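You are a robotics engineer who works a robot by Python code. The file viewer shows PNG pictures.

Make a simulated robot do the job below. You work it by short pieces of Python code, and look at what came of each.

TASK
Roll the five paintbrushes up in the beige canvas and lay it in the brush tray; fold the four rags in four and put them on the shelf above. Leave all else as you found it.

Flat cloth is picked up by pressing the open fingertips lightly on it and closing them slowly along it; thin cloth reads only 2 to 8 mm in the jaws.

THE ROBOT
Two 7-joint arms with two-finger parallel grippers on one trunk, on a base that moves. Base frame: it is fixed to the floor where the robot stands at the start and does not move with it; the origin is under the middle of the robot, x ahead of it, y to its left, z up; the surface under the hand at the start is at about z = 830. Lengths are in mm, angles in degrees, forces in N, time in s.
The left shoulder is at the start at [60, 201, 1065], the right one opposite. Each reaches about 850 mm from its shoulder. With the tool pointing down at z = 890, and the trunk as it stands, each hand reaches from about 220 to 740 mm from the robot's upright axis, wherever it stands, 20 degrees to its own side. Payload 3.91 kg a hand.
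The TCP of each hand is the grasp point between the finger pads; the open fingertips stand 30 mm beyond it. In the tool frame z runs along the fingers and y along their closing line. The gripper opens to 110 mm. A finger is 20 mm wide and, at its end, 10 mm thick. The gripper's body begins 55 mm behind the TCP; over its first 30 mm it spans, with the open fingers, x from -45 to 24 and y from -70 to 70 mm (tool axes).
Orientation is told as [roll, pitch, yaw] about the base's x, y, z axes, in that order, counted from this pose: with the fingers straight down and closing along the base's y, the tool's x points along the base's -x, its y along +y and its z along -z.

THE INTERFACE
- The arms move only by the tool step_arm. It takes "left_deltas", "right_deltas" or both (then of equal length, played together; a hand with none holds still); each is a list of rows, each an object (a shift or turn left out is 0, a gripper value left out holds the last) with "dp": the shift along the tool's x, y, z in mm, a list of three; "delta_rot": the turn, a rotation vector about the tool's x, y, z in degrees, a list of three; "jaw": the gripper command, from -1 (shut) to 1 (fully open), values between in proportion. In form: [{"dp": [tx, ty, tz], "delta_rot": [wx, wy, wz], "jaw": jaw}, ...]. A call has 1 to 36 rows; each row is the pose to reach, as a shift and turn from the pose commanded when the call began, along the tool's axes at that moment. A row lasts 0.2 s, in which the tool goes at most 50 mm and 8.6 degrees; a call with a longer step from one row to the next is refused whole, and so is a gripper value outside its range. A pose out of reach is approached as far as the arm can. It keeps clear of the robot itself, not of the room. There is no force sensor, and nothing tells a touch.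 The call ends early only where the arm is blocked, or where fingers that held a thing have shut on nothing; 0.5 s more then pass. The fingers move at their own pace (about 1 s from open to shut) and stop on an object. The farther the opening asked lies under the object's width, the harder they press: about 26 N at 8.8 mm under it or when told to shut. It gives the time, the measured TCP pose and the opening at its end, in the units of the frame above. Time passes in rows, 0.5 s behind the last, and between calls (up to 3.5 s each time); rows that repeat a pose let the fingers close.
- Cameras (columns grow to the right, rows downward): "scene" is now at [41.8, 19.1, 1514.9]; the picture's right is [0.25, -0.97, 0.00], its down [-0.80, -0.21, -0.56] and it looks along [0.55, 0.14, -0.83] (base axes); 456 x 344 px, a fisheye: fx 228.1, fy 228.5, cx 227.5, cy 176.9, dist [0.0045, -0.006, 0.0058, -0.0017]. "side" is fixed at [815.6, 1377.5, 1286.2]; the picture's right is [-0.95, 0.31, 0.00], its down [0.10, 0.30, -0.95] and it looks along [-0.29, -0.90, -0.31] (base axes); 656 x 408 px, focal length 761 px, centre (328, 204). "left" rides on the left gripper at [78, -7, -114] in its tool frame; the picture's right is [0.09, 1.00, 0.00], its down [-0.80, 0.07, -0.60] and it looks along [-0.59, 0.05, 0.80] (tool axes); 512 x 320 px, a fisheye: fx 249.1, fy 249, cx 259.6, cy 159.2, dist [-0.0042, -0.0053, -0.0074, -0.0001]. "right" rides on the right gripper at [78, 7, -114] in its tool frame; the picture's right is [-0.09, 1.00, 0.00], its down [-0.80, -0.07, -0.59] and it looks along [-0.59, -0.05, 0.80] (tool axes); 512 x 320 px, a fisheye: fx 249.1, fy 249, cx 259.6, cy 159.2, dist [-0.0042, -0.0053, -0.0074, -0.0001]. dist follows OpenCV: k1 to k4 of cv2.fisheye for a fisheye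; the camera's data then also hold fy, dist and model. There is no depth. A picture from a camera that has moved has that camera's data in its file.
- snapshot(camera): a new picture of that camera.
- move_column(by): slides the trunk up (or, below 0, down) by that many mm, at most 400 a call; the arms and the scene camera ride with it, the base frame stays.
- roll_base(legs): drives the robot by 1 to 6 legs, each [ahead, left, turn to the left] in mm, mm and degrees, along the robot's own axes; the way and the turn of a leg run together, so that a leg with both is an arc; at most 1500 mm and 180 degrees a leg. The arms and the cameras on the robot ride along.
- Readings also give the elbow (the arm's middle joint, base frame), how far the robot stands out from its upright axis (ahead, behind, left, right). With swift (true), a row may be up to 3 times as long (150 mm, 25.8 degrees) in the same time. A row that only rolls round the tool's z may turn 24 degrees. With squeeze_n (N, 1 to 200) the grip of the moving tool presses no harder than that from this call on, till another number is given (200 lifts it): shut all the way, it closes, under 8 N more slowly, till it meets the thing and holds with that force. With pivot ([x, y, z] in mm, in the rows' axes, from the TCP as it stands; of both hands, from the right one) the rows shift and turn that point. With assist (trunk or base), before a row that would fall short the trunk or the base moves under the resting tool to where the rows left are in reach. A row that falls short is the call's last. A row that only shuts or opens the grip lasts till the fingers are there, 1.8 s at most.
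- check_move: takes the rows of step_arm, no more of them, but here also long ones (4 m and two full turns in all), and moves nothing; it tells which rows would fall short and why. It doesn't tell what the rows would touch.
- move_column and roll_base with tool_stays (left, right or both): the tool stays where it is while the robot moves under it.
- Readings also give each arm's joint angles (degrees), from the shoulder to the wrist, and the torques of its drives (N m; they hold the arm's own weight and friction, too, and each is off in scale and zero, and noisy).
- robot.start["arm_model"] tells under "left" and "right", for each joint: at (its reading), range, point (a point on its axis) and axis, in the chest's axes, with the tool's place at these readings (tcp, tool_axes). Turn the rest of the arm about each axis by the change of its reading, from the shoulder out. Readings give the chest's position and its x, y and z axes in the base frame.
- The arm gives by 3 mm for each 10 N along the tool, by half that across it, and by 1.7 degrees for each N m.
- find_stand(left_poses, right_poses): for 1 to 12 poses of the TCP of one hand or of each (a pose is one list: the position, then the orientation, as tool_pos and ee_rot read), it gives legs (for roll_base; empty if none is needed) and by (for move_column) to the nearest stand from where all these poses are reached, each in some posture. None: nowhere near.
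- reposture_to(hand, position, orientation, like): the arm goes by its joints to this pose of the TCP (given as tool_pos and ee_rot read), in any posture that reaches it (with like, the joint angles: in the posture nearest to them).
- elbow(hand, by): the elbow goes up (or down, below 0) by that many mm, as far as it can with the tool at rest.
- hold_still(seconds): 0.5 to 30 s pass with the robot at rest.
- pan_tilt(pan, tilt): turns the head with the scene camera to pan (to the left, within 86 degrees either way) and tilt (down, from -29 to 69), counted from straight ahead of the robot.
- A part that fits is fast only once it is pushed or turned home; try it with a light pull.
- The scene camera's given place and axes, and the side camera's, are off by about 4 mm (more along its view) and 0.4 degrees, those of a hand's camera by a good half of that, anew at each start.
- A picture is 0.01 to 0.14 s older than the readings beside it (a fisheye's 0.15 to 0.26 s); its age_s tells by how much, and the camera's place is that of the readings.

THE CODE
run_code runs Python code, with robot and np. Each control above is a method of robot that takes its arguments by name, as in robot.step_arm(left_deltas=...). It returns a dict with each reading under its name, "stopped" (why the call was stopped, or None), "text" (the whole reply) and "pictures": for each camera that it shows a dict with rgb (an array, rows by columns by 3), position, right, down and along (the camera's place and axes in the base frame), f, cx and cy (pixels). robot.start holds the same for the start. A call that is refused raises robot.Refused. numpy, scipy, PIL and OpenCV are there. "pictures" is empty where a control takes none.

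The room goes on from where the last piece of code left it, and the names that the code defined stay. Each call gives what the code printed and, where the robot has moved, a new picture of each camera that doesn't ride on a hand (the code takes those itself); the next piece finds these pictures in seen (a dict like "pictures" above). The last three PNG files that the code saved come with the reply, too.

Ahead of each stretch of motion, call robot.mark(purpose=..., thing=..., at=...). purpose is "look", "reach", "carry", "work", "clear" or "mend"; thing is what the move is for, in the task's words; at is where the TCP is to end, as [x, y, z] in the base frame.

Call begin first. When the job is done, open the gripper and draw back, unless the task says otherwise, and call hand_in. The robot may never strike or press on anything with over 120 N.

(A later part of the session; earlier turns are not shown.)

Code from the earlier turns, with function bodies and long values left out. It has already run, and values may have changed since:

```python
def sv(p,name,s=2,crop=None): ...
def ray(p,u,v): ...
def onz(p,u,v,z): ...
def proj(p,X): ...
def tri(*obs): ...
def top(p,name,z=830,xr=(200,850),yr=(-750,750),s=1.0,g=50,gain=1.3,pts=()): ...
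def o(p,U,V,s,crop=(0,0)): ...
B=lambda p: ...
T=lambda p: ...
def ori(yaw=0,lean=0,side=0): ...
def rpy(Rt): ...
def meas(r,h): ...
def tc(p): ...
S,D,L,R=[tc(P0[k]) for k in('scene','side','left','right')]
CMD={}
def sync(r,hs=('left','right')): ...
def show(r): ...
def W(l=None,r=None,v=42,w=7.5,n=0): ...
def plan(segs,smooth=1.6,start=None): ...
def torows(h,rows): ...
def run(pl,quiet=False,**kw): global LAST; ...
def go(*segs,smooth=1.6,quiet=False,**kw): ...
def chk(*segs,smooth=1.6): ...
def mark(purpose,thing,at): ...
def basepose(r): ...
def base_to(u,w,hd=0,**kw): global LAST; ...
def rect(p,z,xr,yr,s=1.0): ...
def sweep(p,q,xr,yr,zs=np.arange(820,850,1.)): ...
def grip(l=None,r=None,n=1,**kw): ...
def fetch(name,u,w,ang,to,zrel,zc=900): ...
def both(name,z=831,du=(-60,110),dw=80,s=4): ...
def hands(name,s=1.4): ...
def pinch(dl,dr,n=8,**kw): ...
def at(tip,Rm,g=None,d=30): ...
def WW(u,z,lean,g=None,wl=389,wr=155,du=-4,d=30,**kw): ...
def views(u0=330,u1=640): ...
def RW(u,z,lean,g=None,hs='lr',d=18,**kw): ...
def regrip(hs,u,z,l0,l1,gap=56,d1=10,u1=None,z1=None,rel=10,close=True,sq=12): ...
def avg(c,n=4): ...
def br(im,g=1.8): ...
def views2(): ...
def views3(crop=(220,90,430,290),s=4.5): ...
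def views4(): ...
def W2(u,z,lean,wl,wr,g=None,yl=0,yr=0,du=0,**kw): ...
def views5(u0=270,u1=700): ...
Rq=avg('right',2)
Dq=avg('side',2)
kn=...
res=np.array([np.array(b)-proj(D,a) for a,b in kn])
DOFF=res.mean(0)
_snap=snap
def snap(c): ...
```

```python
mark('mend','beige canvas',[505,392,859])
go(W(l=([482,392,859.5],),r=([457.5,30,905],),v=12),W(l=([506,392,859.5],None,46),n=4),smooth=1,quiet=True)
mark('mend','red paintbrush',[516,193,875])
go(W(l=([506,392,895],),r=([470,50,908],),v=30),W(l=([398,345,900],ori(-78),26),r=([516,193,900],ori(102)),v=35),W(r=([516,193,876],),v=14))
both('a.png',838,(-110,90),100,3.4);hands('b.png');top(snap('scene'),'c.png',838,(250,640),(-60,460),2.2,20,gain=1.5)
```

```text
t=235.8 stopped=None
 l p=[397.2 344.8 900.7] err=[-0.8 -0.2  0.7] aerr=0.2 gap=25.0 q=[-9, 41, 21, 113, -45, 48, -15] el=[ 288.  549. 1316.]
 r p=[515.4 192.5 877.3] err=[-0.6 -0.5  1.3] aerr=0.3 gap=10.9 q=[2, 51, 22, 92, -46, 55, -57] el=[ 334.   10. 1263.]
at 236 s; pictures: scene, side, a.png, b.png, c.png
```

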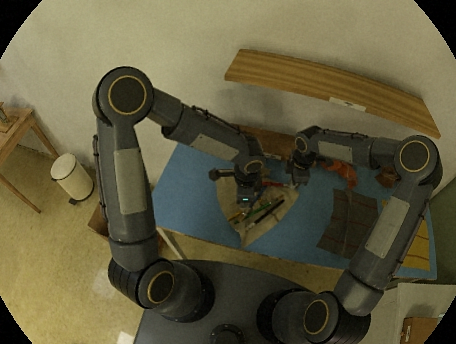

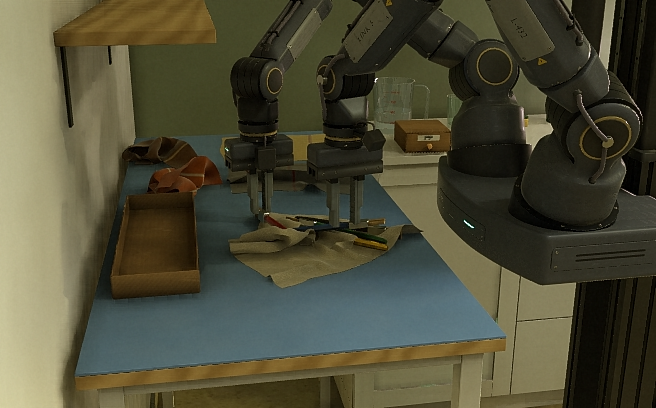

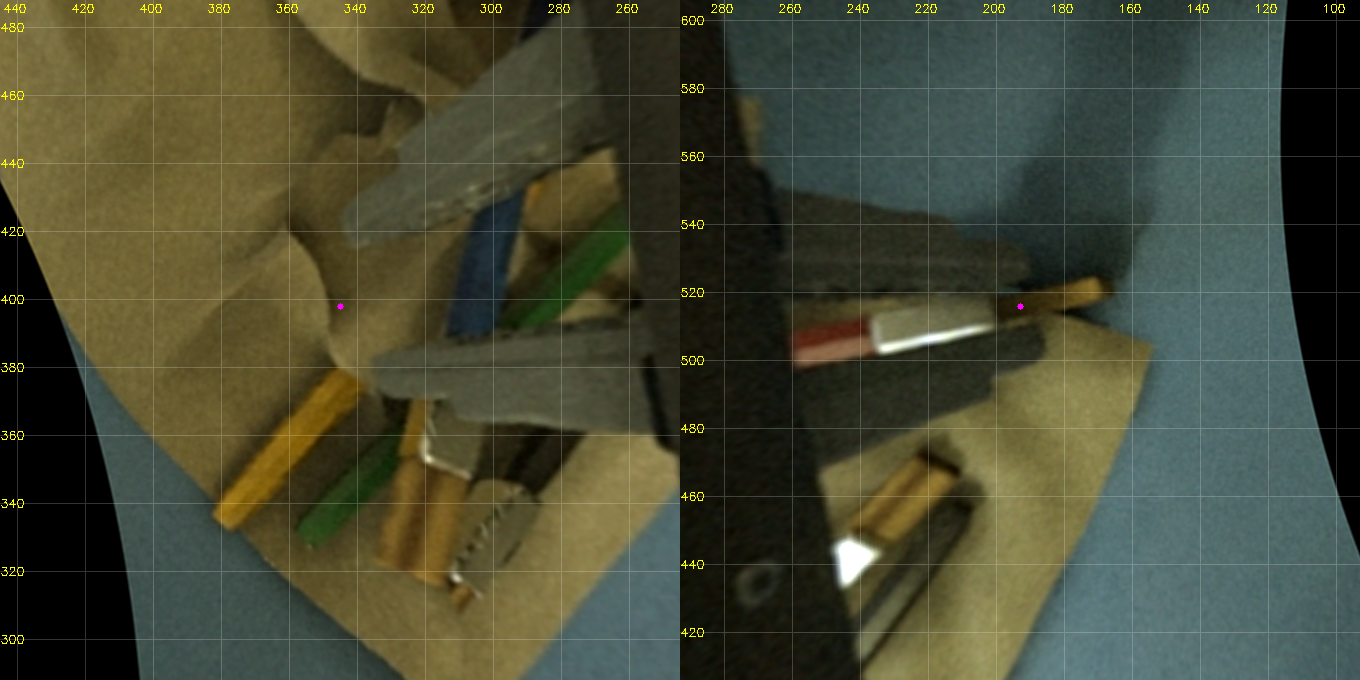

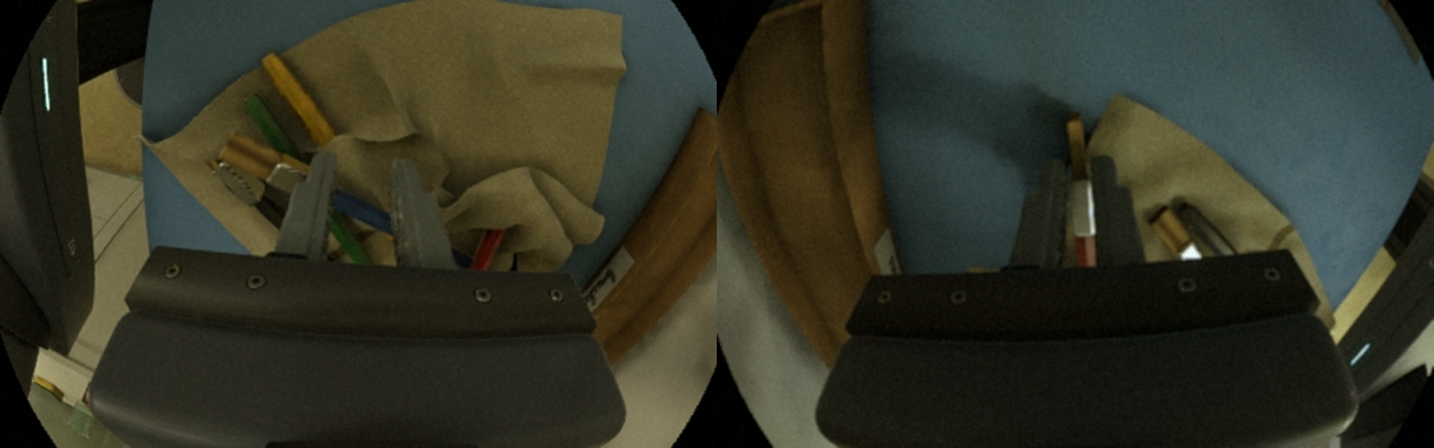

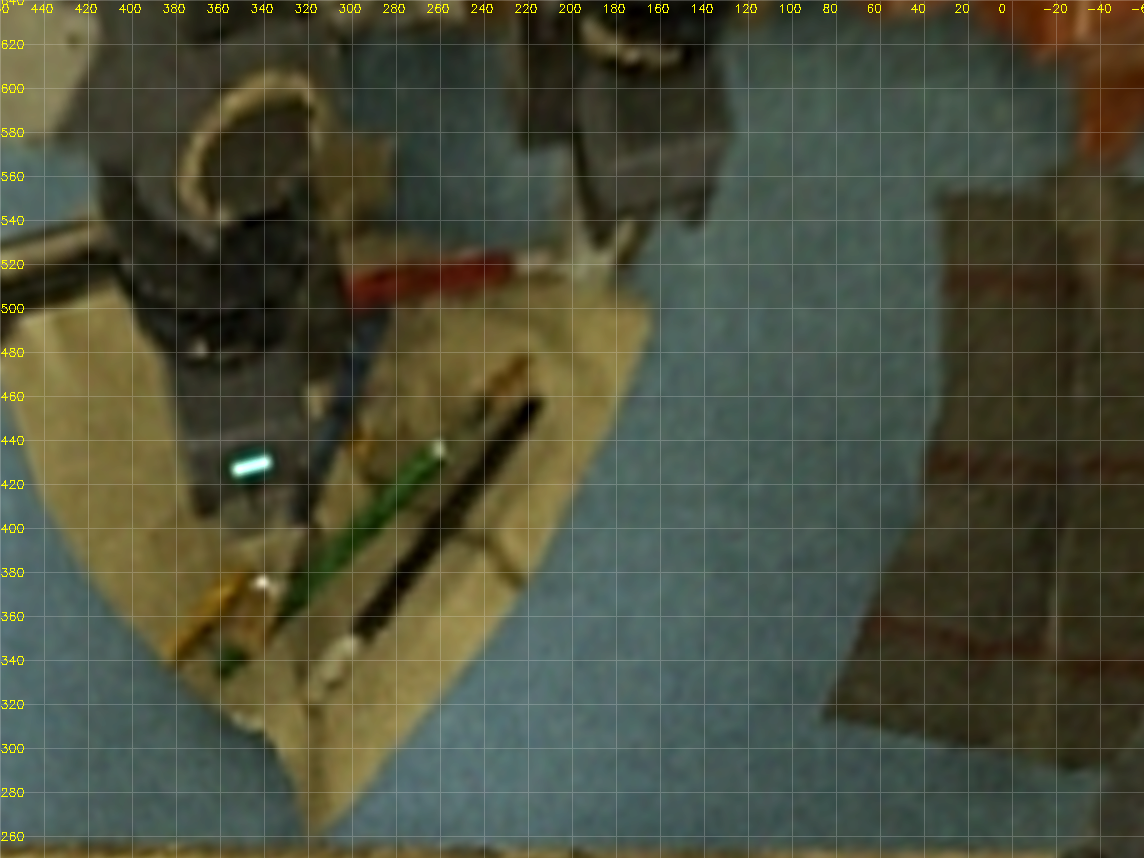

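```python
mark('mend','red paintbrush',[470,20,892])
go(W(r=([516,185,888],),v=12),W(r=([470,20,892],ori(96)),v=20))
def views6():
    hands('b.png');sv(br(snap('side')['rgb'],1.5),'c.png',5,(190,150,440,300));top(snap('scene'),'a.png',838,(240,640),(-60,520),2.2,20,gain=1.5)
views6()
```

```text
t=238.5 stopped=None
 l p=[397.3 344.3 900.7] err=[-0.7 -0.7  0.7] aerr=0.2 gap=25.0 q=[-8, 41, 21, 113, -45, 48, -15] el=[ 288.  550. 1316.]
 r p=[469.2  18.7 892.9] err=[-0.8 -1.3  0.9] aerr=0.5 gap=10.9 q=[24, 35, 21, 104, -43, 50, -72] el=[ 248.  -79. 1299.]
at 239 s; pictures: scene, side, b.png, c.png, a.png
```

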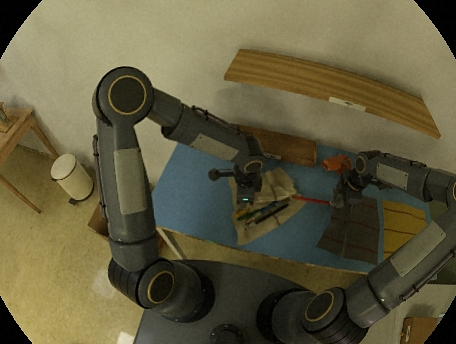

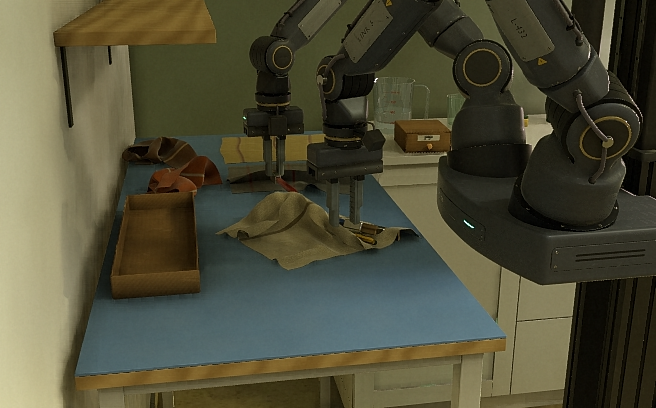

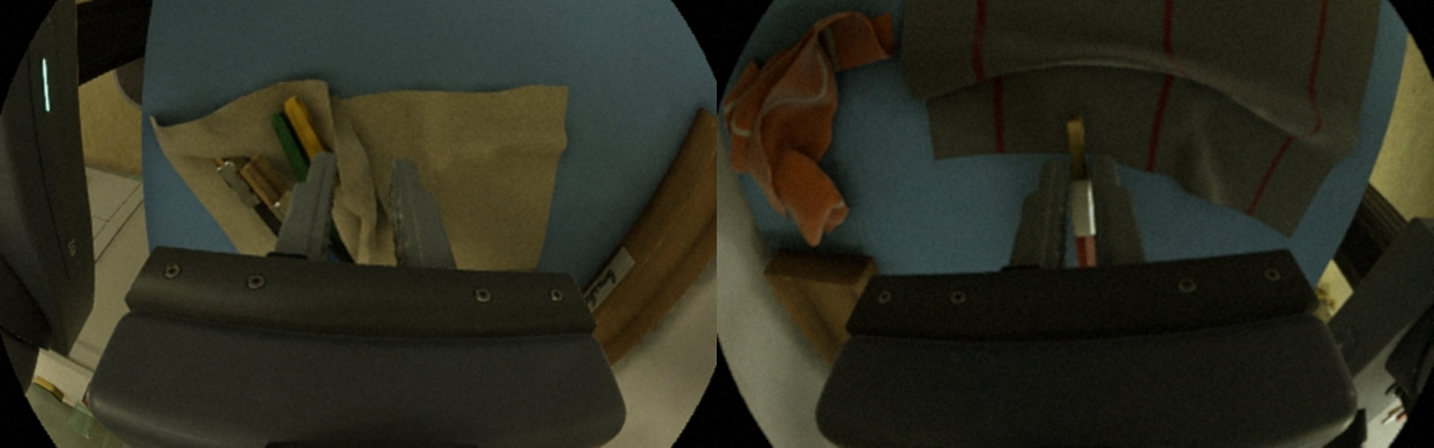

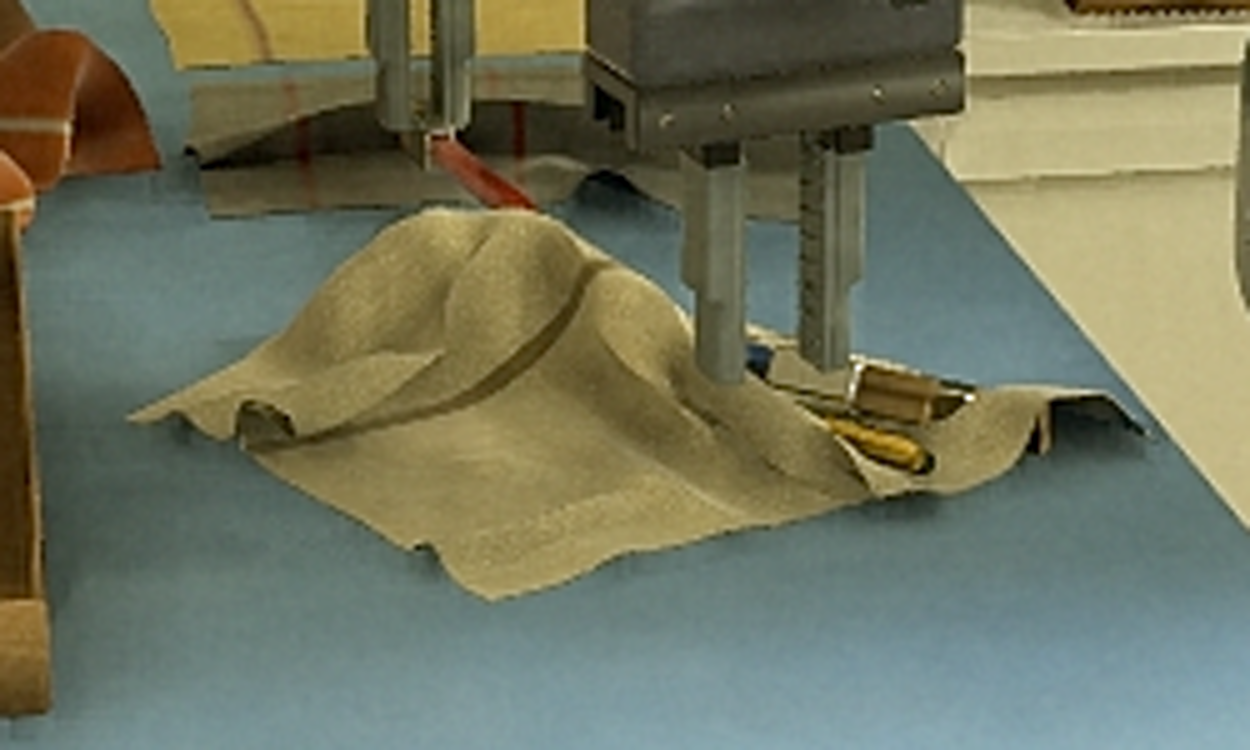

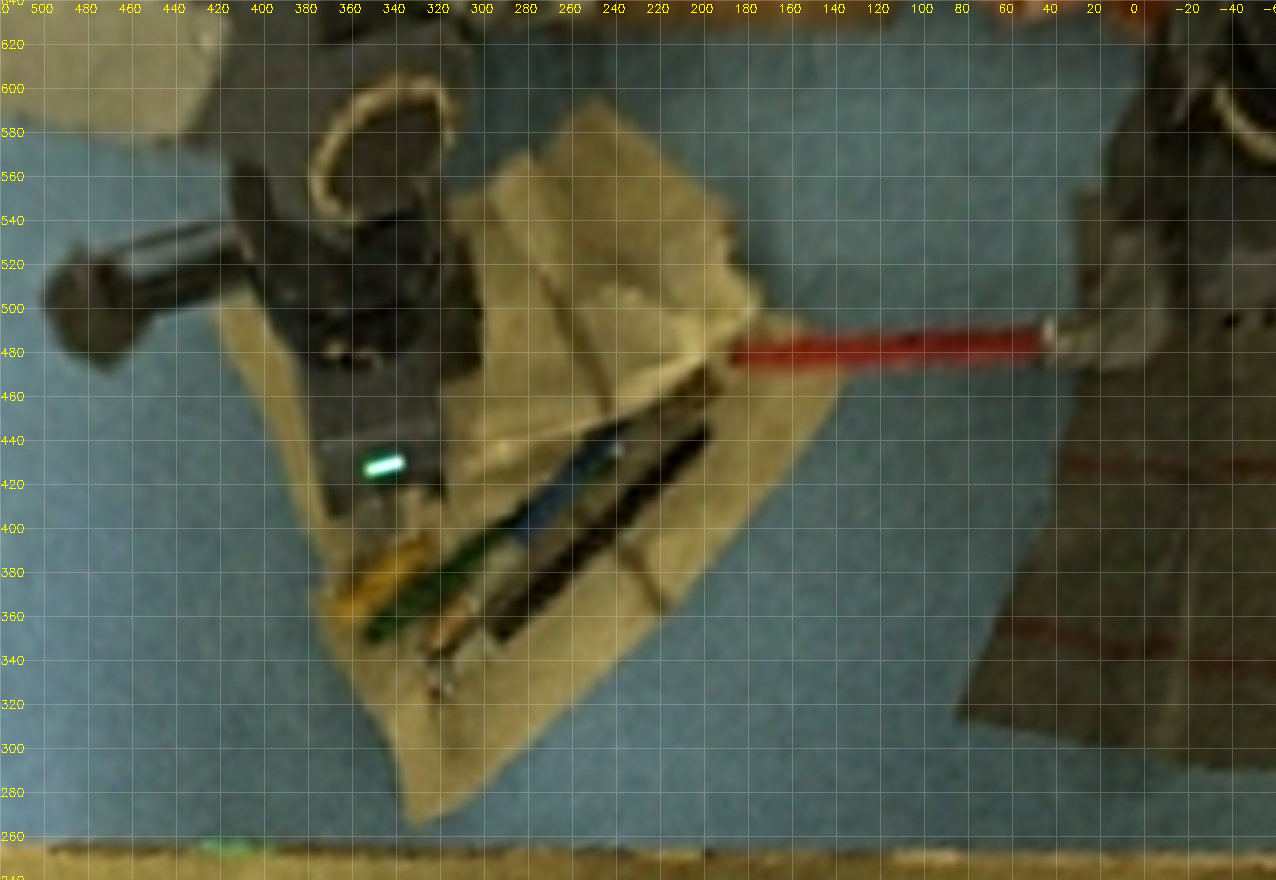

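```python
mark('mend','red paintbrush',[474,-55,900])
go(W(l=([375,315,935],ori(-50),26),r=([475,-55,900],),v=20))
views6()
top(snap('left'),'d.png',842,(280,520),(150,420),3.6,20,gain=1.6)
```

```text
t=240.5 stopped=None
 l p=[374.3 313.4 935.8] err=[-0.7 -1.6  0.8] aerr=0.2 gap=25.0 q=[-18, 37, 18, 113, -36, 50, 12] el=[ 261.  527. 1341.]
 r p=[474.5 -56.2 900.2] err=[-0.5 -1.2  0.2] aerr=0.2 gap=10.9 q=[33, 33, 21, 98, -40, 52, -85] el=[ 229. -101. 1296.]
at 241 s; pictures: scene, side, c.png, a.png, d.png
```

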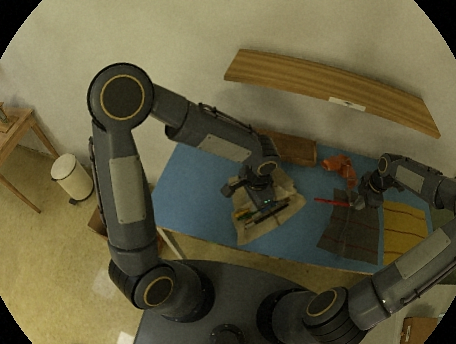

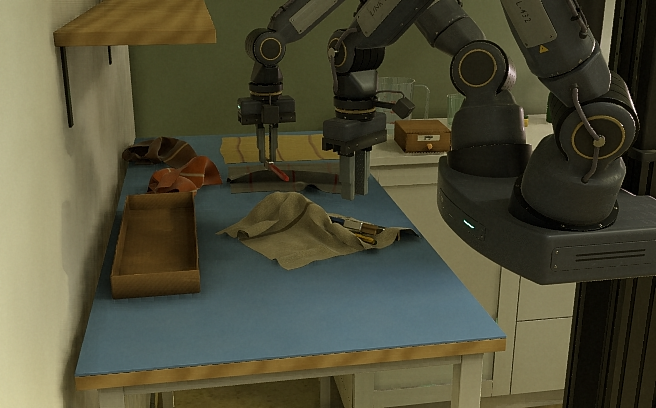

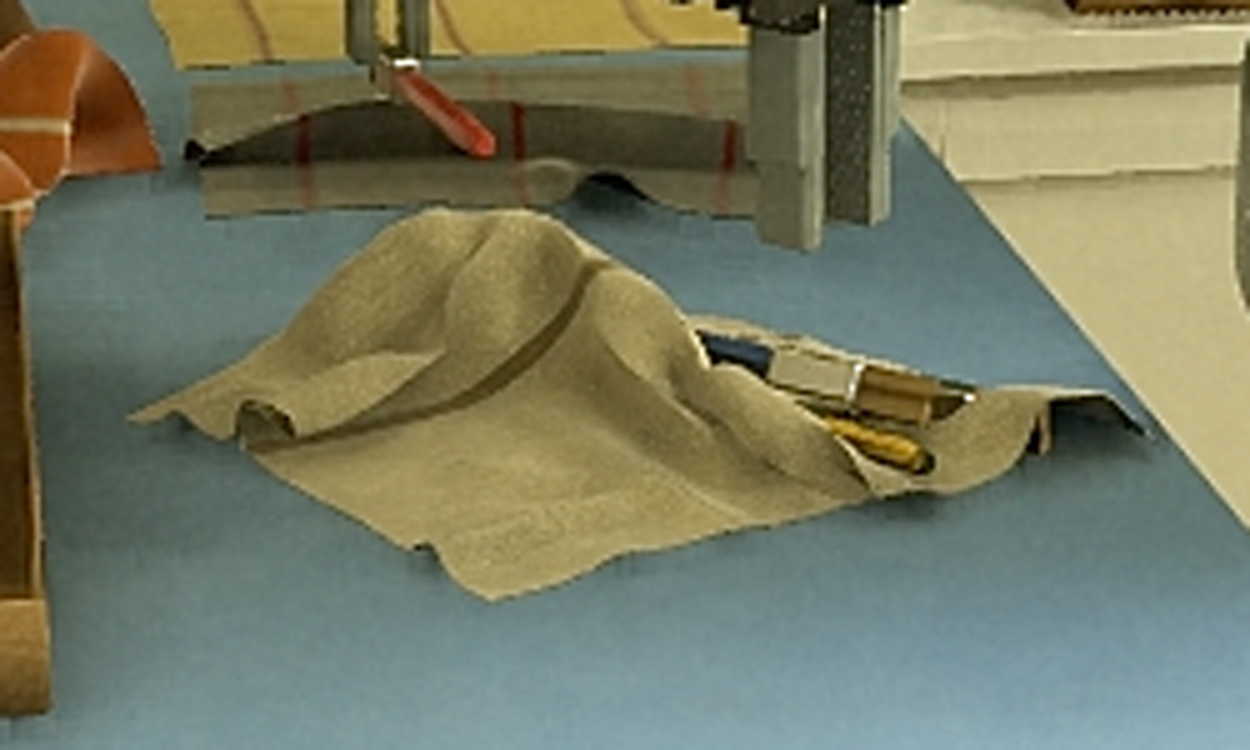

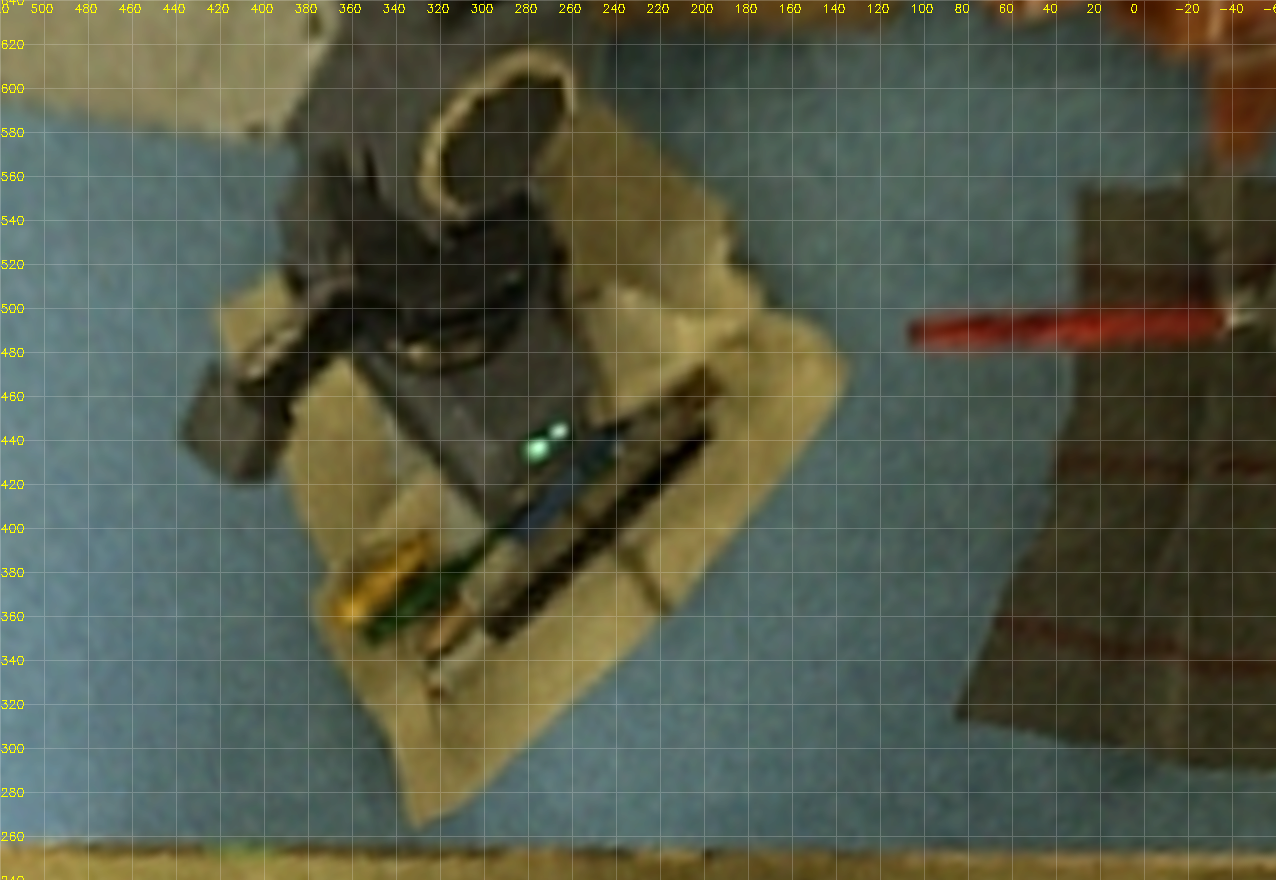

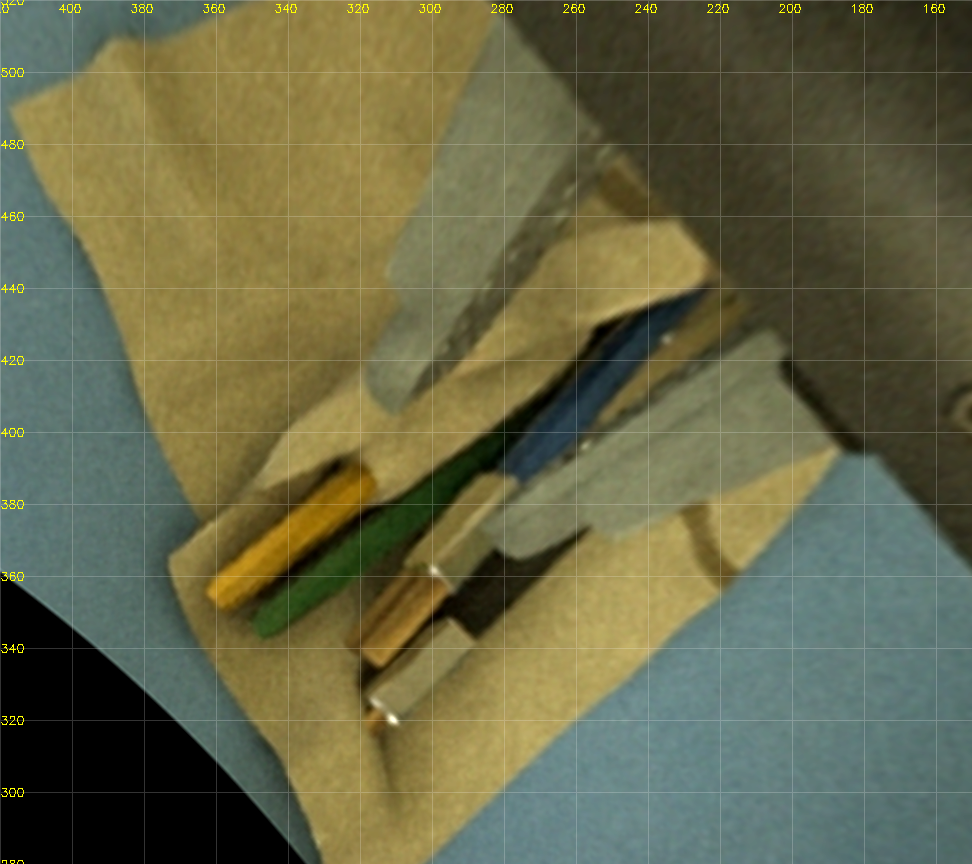

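```python
mark('mend','red paintbrush',[425,75,874])
go(W(r=([430,60,905],ori(10)),w=8.2),W(r=([425,75,895],ori(0)),v=25),W(r=([425,75,874],),v=12),quiet=True)
grip(r=30,quiet=True)
mark('mend','beige canvas',[462,160,895])
go(W(r=([425,75,900],),v=25),W(r=([458,160,897],ori(35),40),w=8.2))
Lq=avg('left',2);Dq=avg('side',2)
sv(br(Lq['rgb'],1.7),'b.png',5,(160,20,360,200));sv(br(Dq['rgb'],1.7),'c.png',10,(300,195,420,265))
top(snap('right'),'a.png',832,(380,540),(60,240),4,20,gain=1.8,pts=[CMD['right'][0]])
```

```text
t=246.8 stopped=None
 l p=[374.3 314.  935.8] err=[-0.7 -1.   0.8] aerr=0.2 gap=25.0 q=[-18, 37, 18, 113, -36, 50, 12] el=[ 261.  527. 1341.]
 r p=[457.2 159.1 898.2] err=[-0.8 -0.9  1.2] aerr=0.2 gap=40.6 q=[-3, 38, 11, 106, -37, 47, 5] el=[ 283.   10. 1317.]
at 247 s; pictures: scene, side, b.png, c.png, a.png
```

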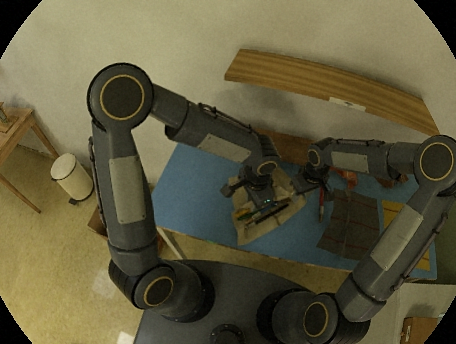

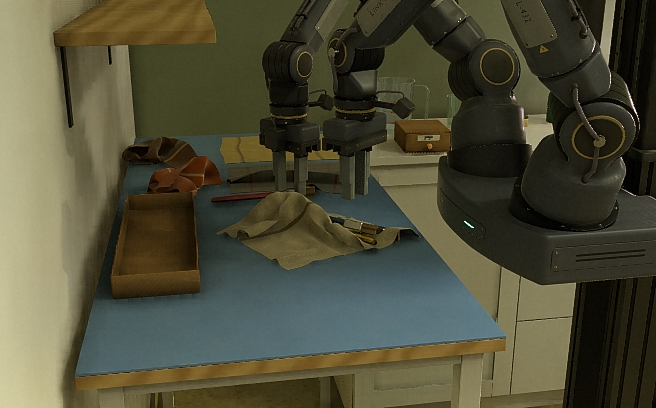

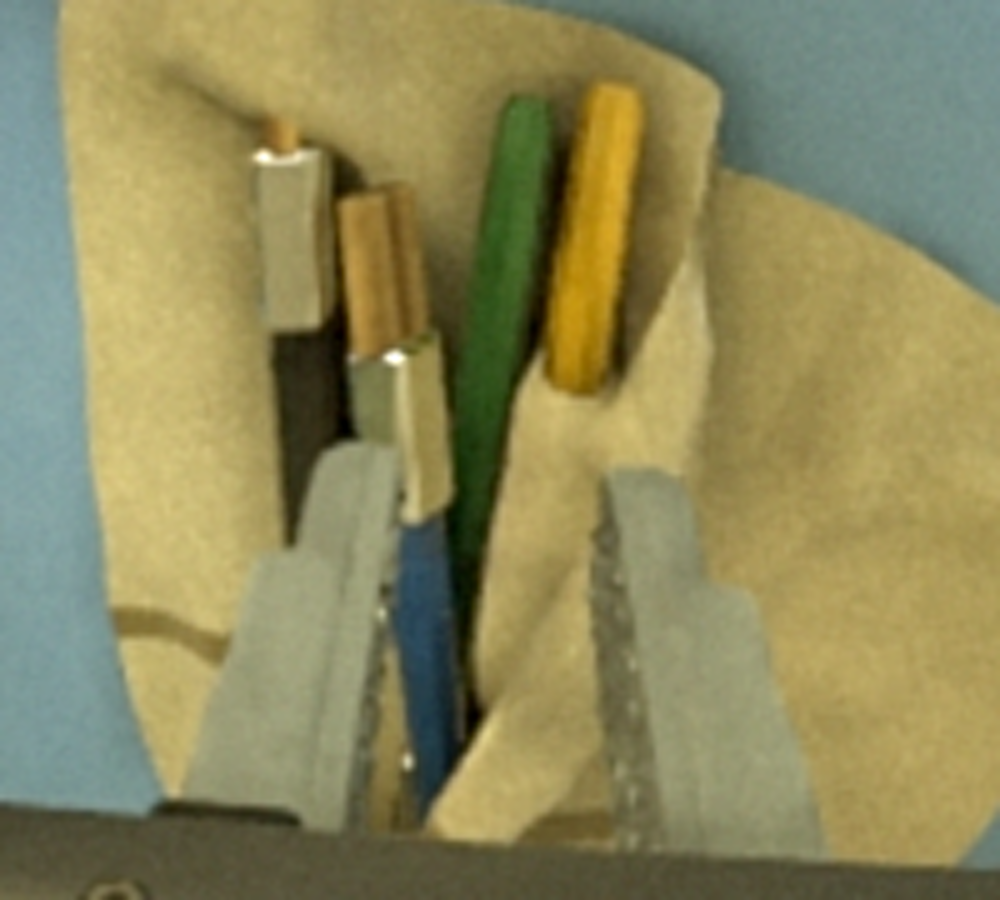

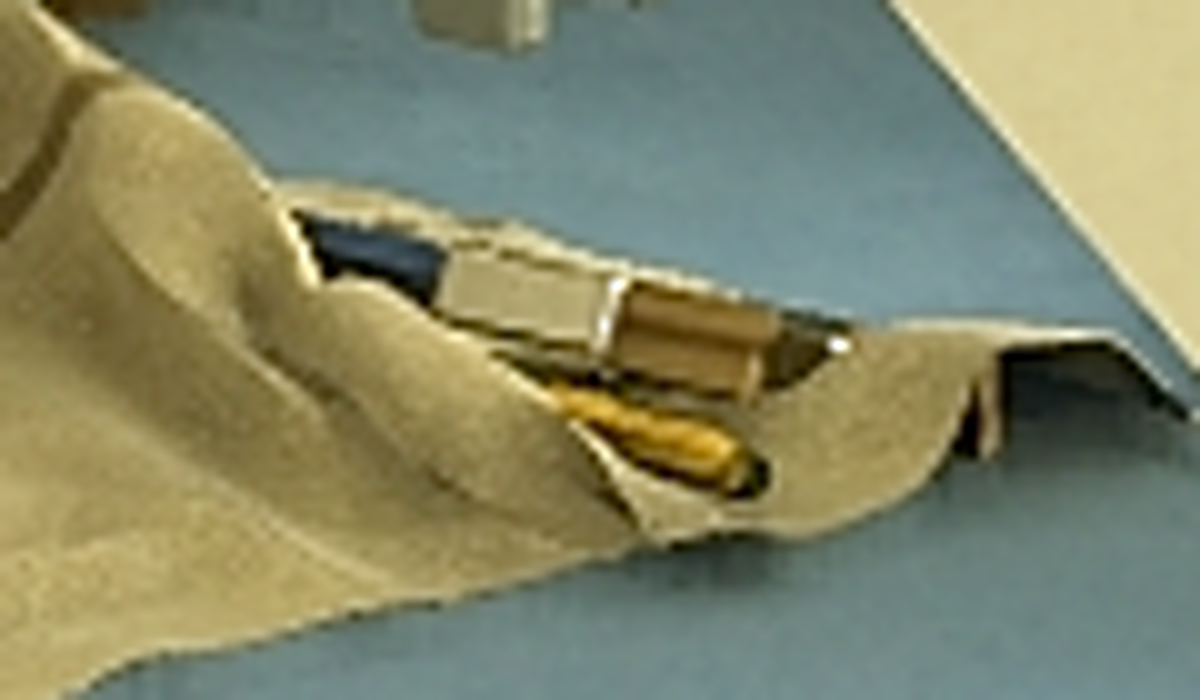

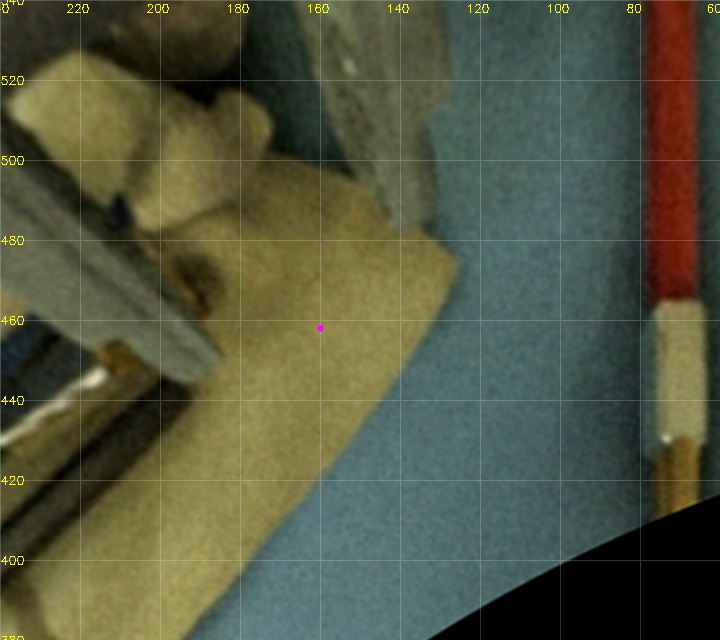

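```python
a1=tri(o(Lq,398,355,5,(160,20)),o(Dq,620,282,10,(300,195)));a2=tri(o(Lq,412,518,5,(160,20)),o(Dq,452,250,10,(300,195)));print(a1,a2)
print('yel',tri(o(Lq,612,92,5,(160,20)),o(Dq,748,470,10,(300,195))),tri(o(Lq,580,390,5,(160,20)),o(Dq,560,395,10,(300,195))))
print('blk',tri(o(Lq,268,157,5,(160,20)),o(Dq,838,345,10,(300,195))))
mark('mend','beige canvas',[463,156,859])
go(W(r=([463,156,870],),v=22),W(r=([463,156,859],),v=10),smooth=1.2,quiet=True)
r=pinch(None,[0,0,0])
```

```text
(array([358.6, 305.2, 856.6]), [[-0.0, -0.0], [-0.0, 0.0]]) (array([382.1, 284. , 856.2]), [[0.2, 0.6], [0.3, 0.2]])
yel (array([351.8, 360.2, 843.8]), [[-0.8, -1.6], [-0.9, -0.2]]) (array([379.9, 323.3, 848. ]), [[-3.1, -8.0], [-4.1, -1.9]])
blk (array([321.7, 312.4, 845.3]), [[0.6, 1.0], [0.6, 0.1]])
t=255.8 stopped=None
 l p=[374.2 314.  935.8] err=[-0.8 -1.   0.8] aerr=0.2 gap=25.0 q=[-18, 37, 18, 113, -36, 50, 12] el=[ 261.  527. 1341.]
 r p=[463.  155.7 861.6] err=[-0.  -0.3  2.6] aerr=0.1 gap=4.9 q=[-3, 44, 8, 105, -40, 42, 7] el=[ 304.   17. 1299.]
at 256 s; pictures: scene, side
```

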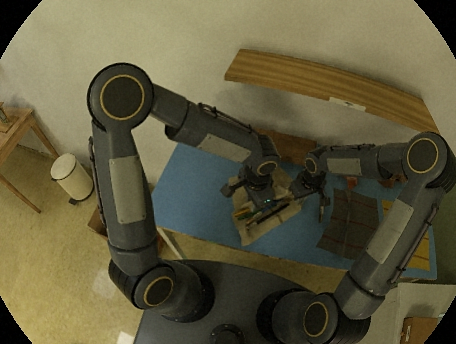

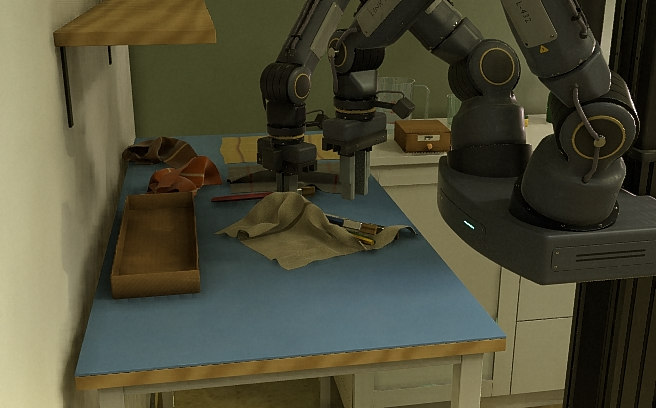

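```python
Lq=avg('left',2)
top(Lq,'a.png',852,(300,460),(210,390),5,10,gain=1.7,pts=[(358.6,305.2),(382,284)])
sv(br(snap('side')['rgb'],1.7),'c.png',10,(300,195,420,265));sv(br(snap('right')['rgb'],1.8),'b.png',2)
```

```text
at 256 s; pictures: a.png, c.png, b.png
```

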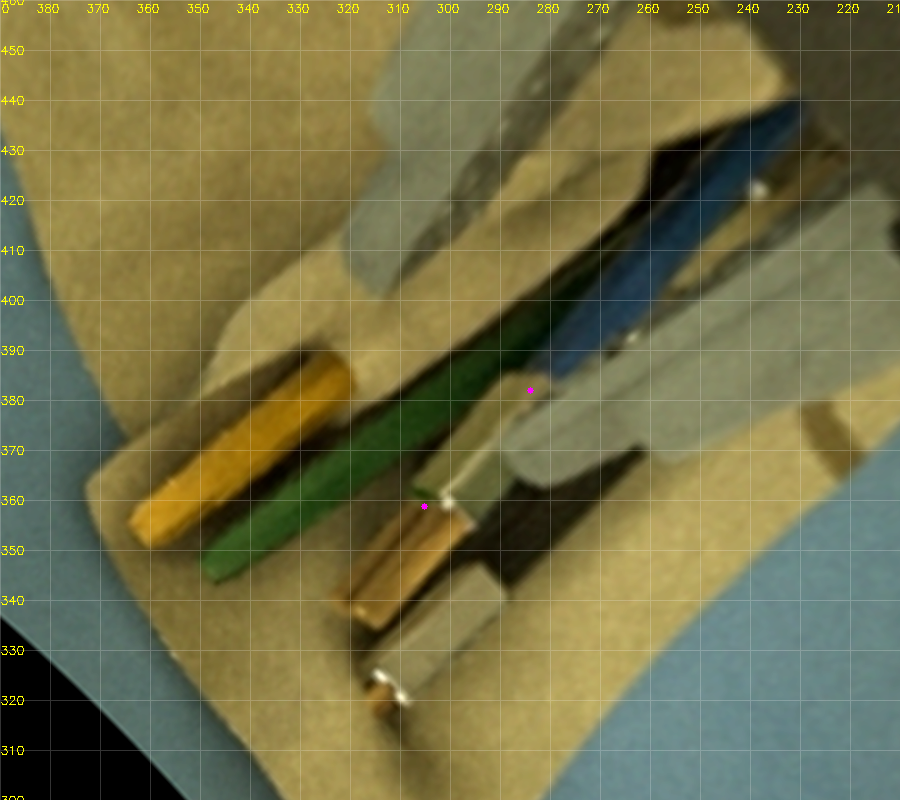

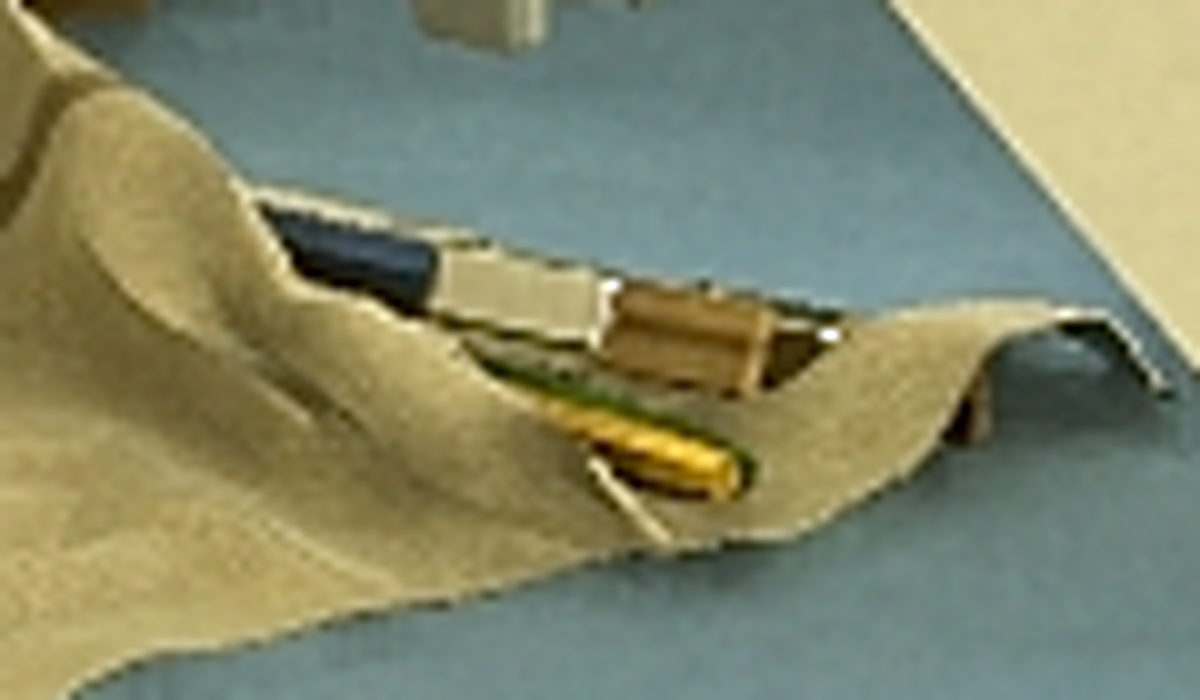

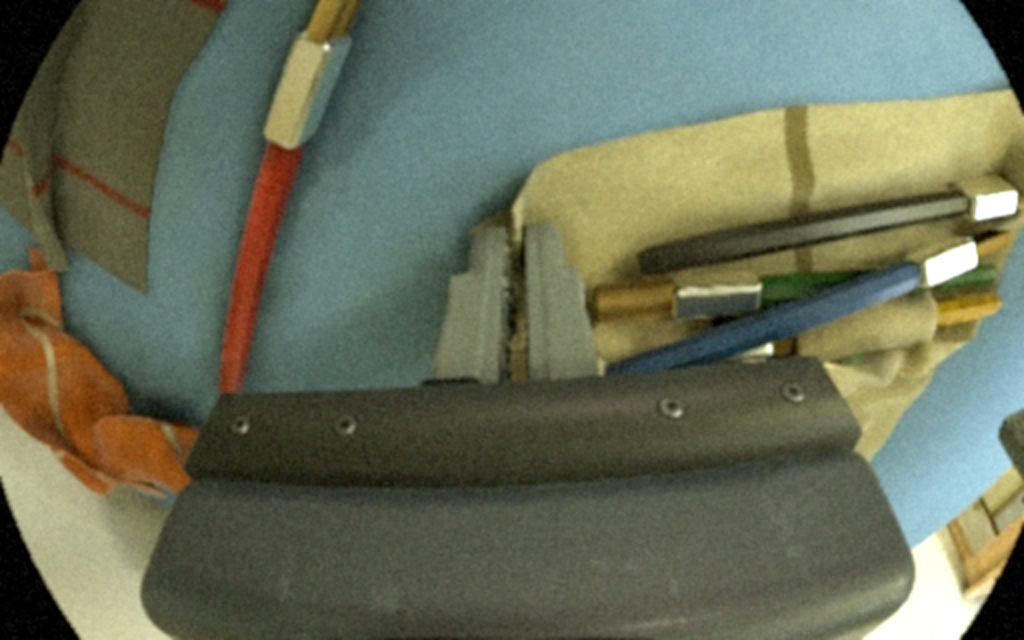

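```python
mark('mend','blue paintbrush',[371,291,875])
go(W(l=([371,291,900],ori(-42),26),v=25),W(l=([371,291,875],),v=14),smooth=1.2,quiet=True)
r=grip(l=0)
assert r['left_finger_gap']>8
ax=np.array([-np.cos(np.radians(42)),np.sin(np.radians(42)),0])
mark('mend','blue paintbrush',[290,365,900])
go(W(l=(np.array([371,291,883])+ax*20,),v=10),W(l=(np.array([371,291,900])+ax*110,),v=16))
views6()
```

```text
t=258.1 stopped=None
 l p=[370.1 290.2 876.2] err=[-0.9 -0.8  1.2] aerr=0.2 gap=10.9 q=[-24, 46, 12, 113, -41, 41, 27] el=[ 293.  479. 1318.]
 r p=[463.  155.7 861.6] err=[-0.  -0.3  2.6] aerr=0.1 gap=4.7 q=[-3, 44, 8, 105, -40, 42, 7] el=[ 304.   17. 1299.]
t=260.6 stopped=None
 l p=[288.8 363.9 900.7] err=[-0.5 -0.7  0.7] aerr=0.2 gap=10.9 q=[-21, 30, 13, 134, -43, 36, 30] el=[ 228.  536. 1360.]
 r p=[462.4 155.4 861.6] err=[-0.6 -0.6  2.6] aerr=0.1 gap=2.1 q=[-3, 43, 8, 106, -40, 42, 7] el=[ 304.   16. 1299.]
at 261 s; pictures: scene, side, b.png, c.png, a.png
```

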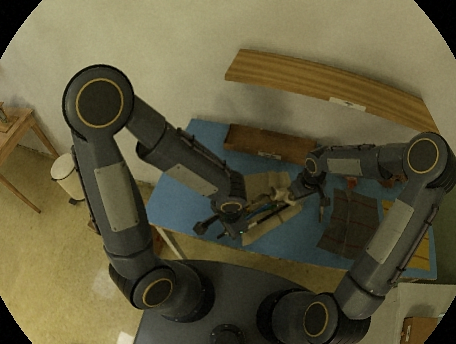

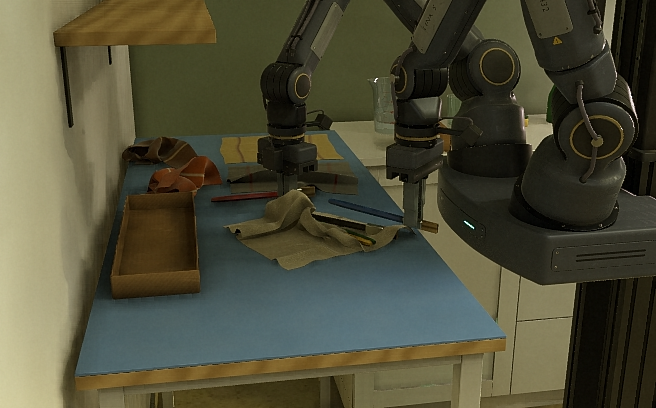

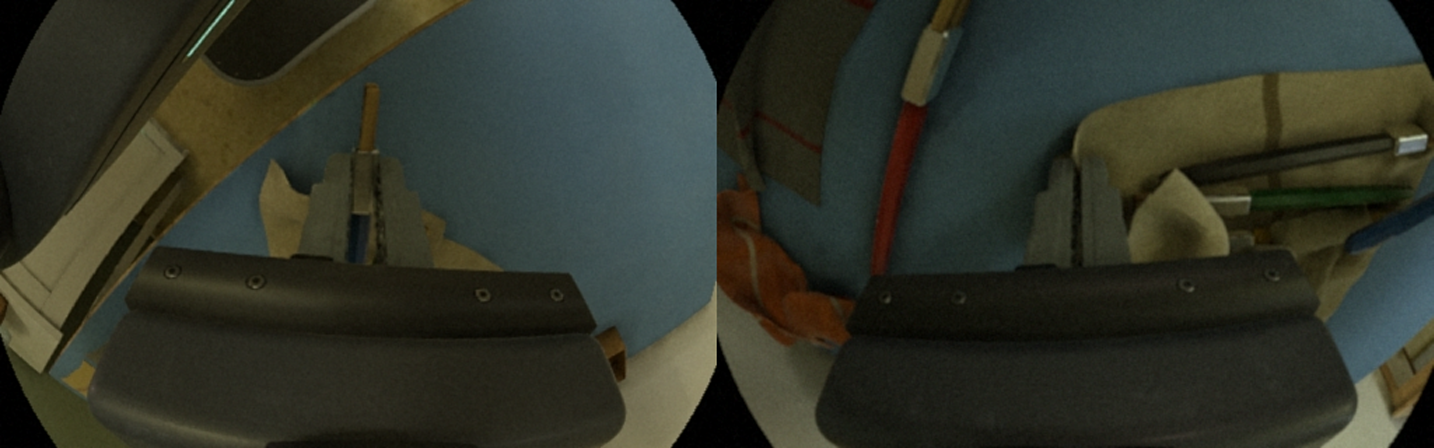

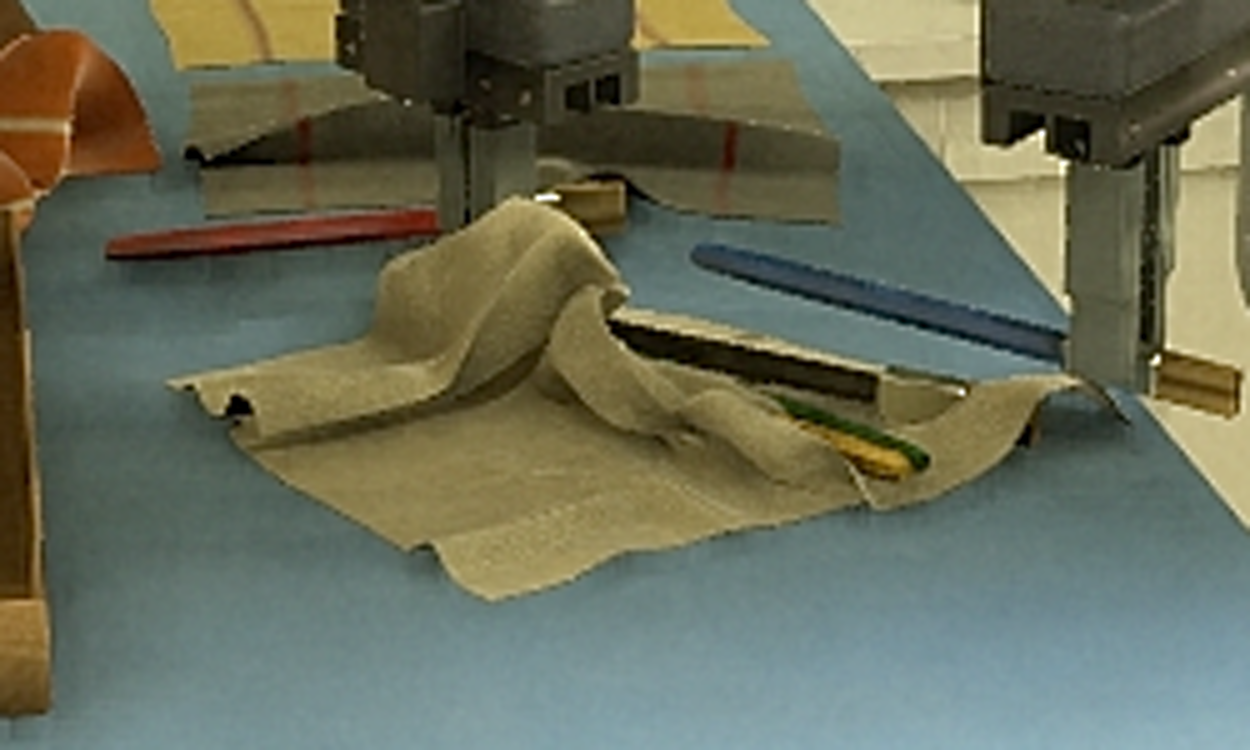

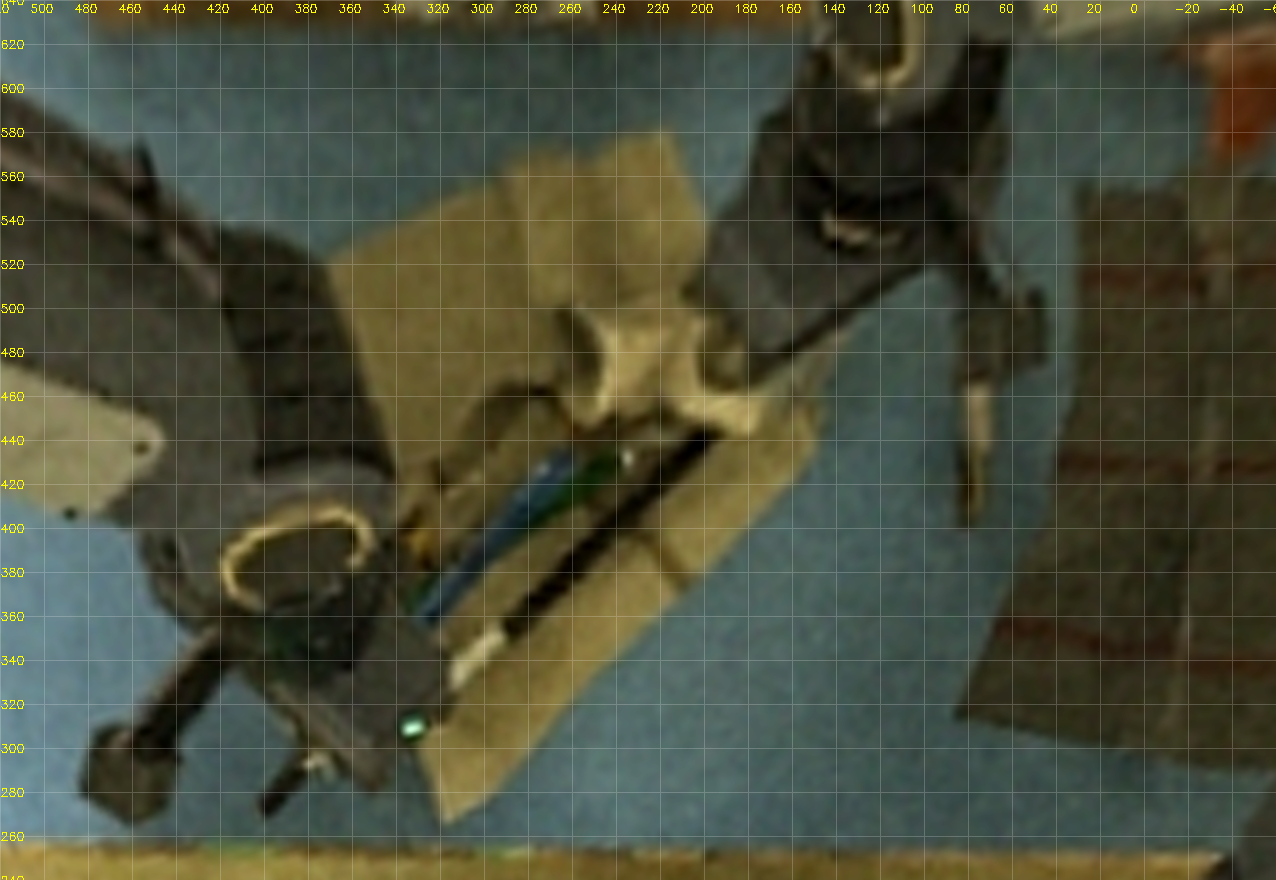

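```python
mark('mend','blue paintbrush',[393,500,866])
go(W(l=([385,490,902],ori(0)),w=8),W(l=([393,500,890],),v=25),W(l=([393,500,866],),v=12),quiet=True)
sv(br(snap('side')['rgb'],1.5),'c.png',5,(190,200,440,330))
grip(l=24,quiet=True)
mark('mend','green paintbrush',[388,297,900])
go(W(l=([393,500,905],),v=28),W(l=([384,303,905],ori(-50),22),w=8))
Lq=avg('left',2)
top(Lq,'a.png',840,(290,460),(200,390),5,10,gain=1.7,pts=[CMD['left'][0]]);sv(br(Lq['rgb'],1.6),'b.png',3,(100,0,420,200))
```

```text
t=266.6 stopped=None
 l p=[383.  302.5 905.8] err=[-1.  -0.5  0.8] aerr=0.2 gap=20.8 q=[-19, 42, 16, 111, -40, 47, 15] el=[ 284.  508. 1325.]
 r p=[462.3 155.4 861.6] err=[-0.7 -0.6  2.6] aerr=0.1 gap=2.1 q=[-3, 43, 8, 106, -40, 42, 7] el=[ 304.   16. 1300.]
at 267 s; pictures: scene, side, c.png, a.png, b.png
```

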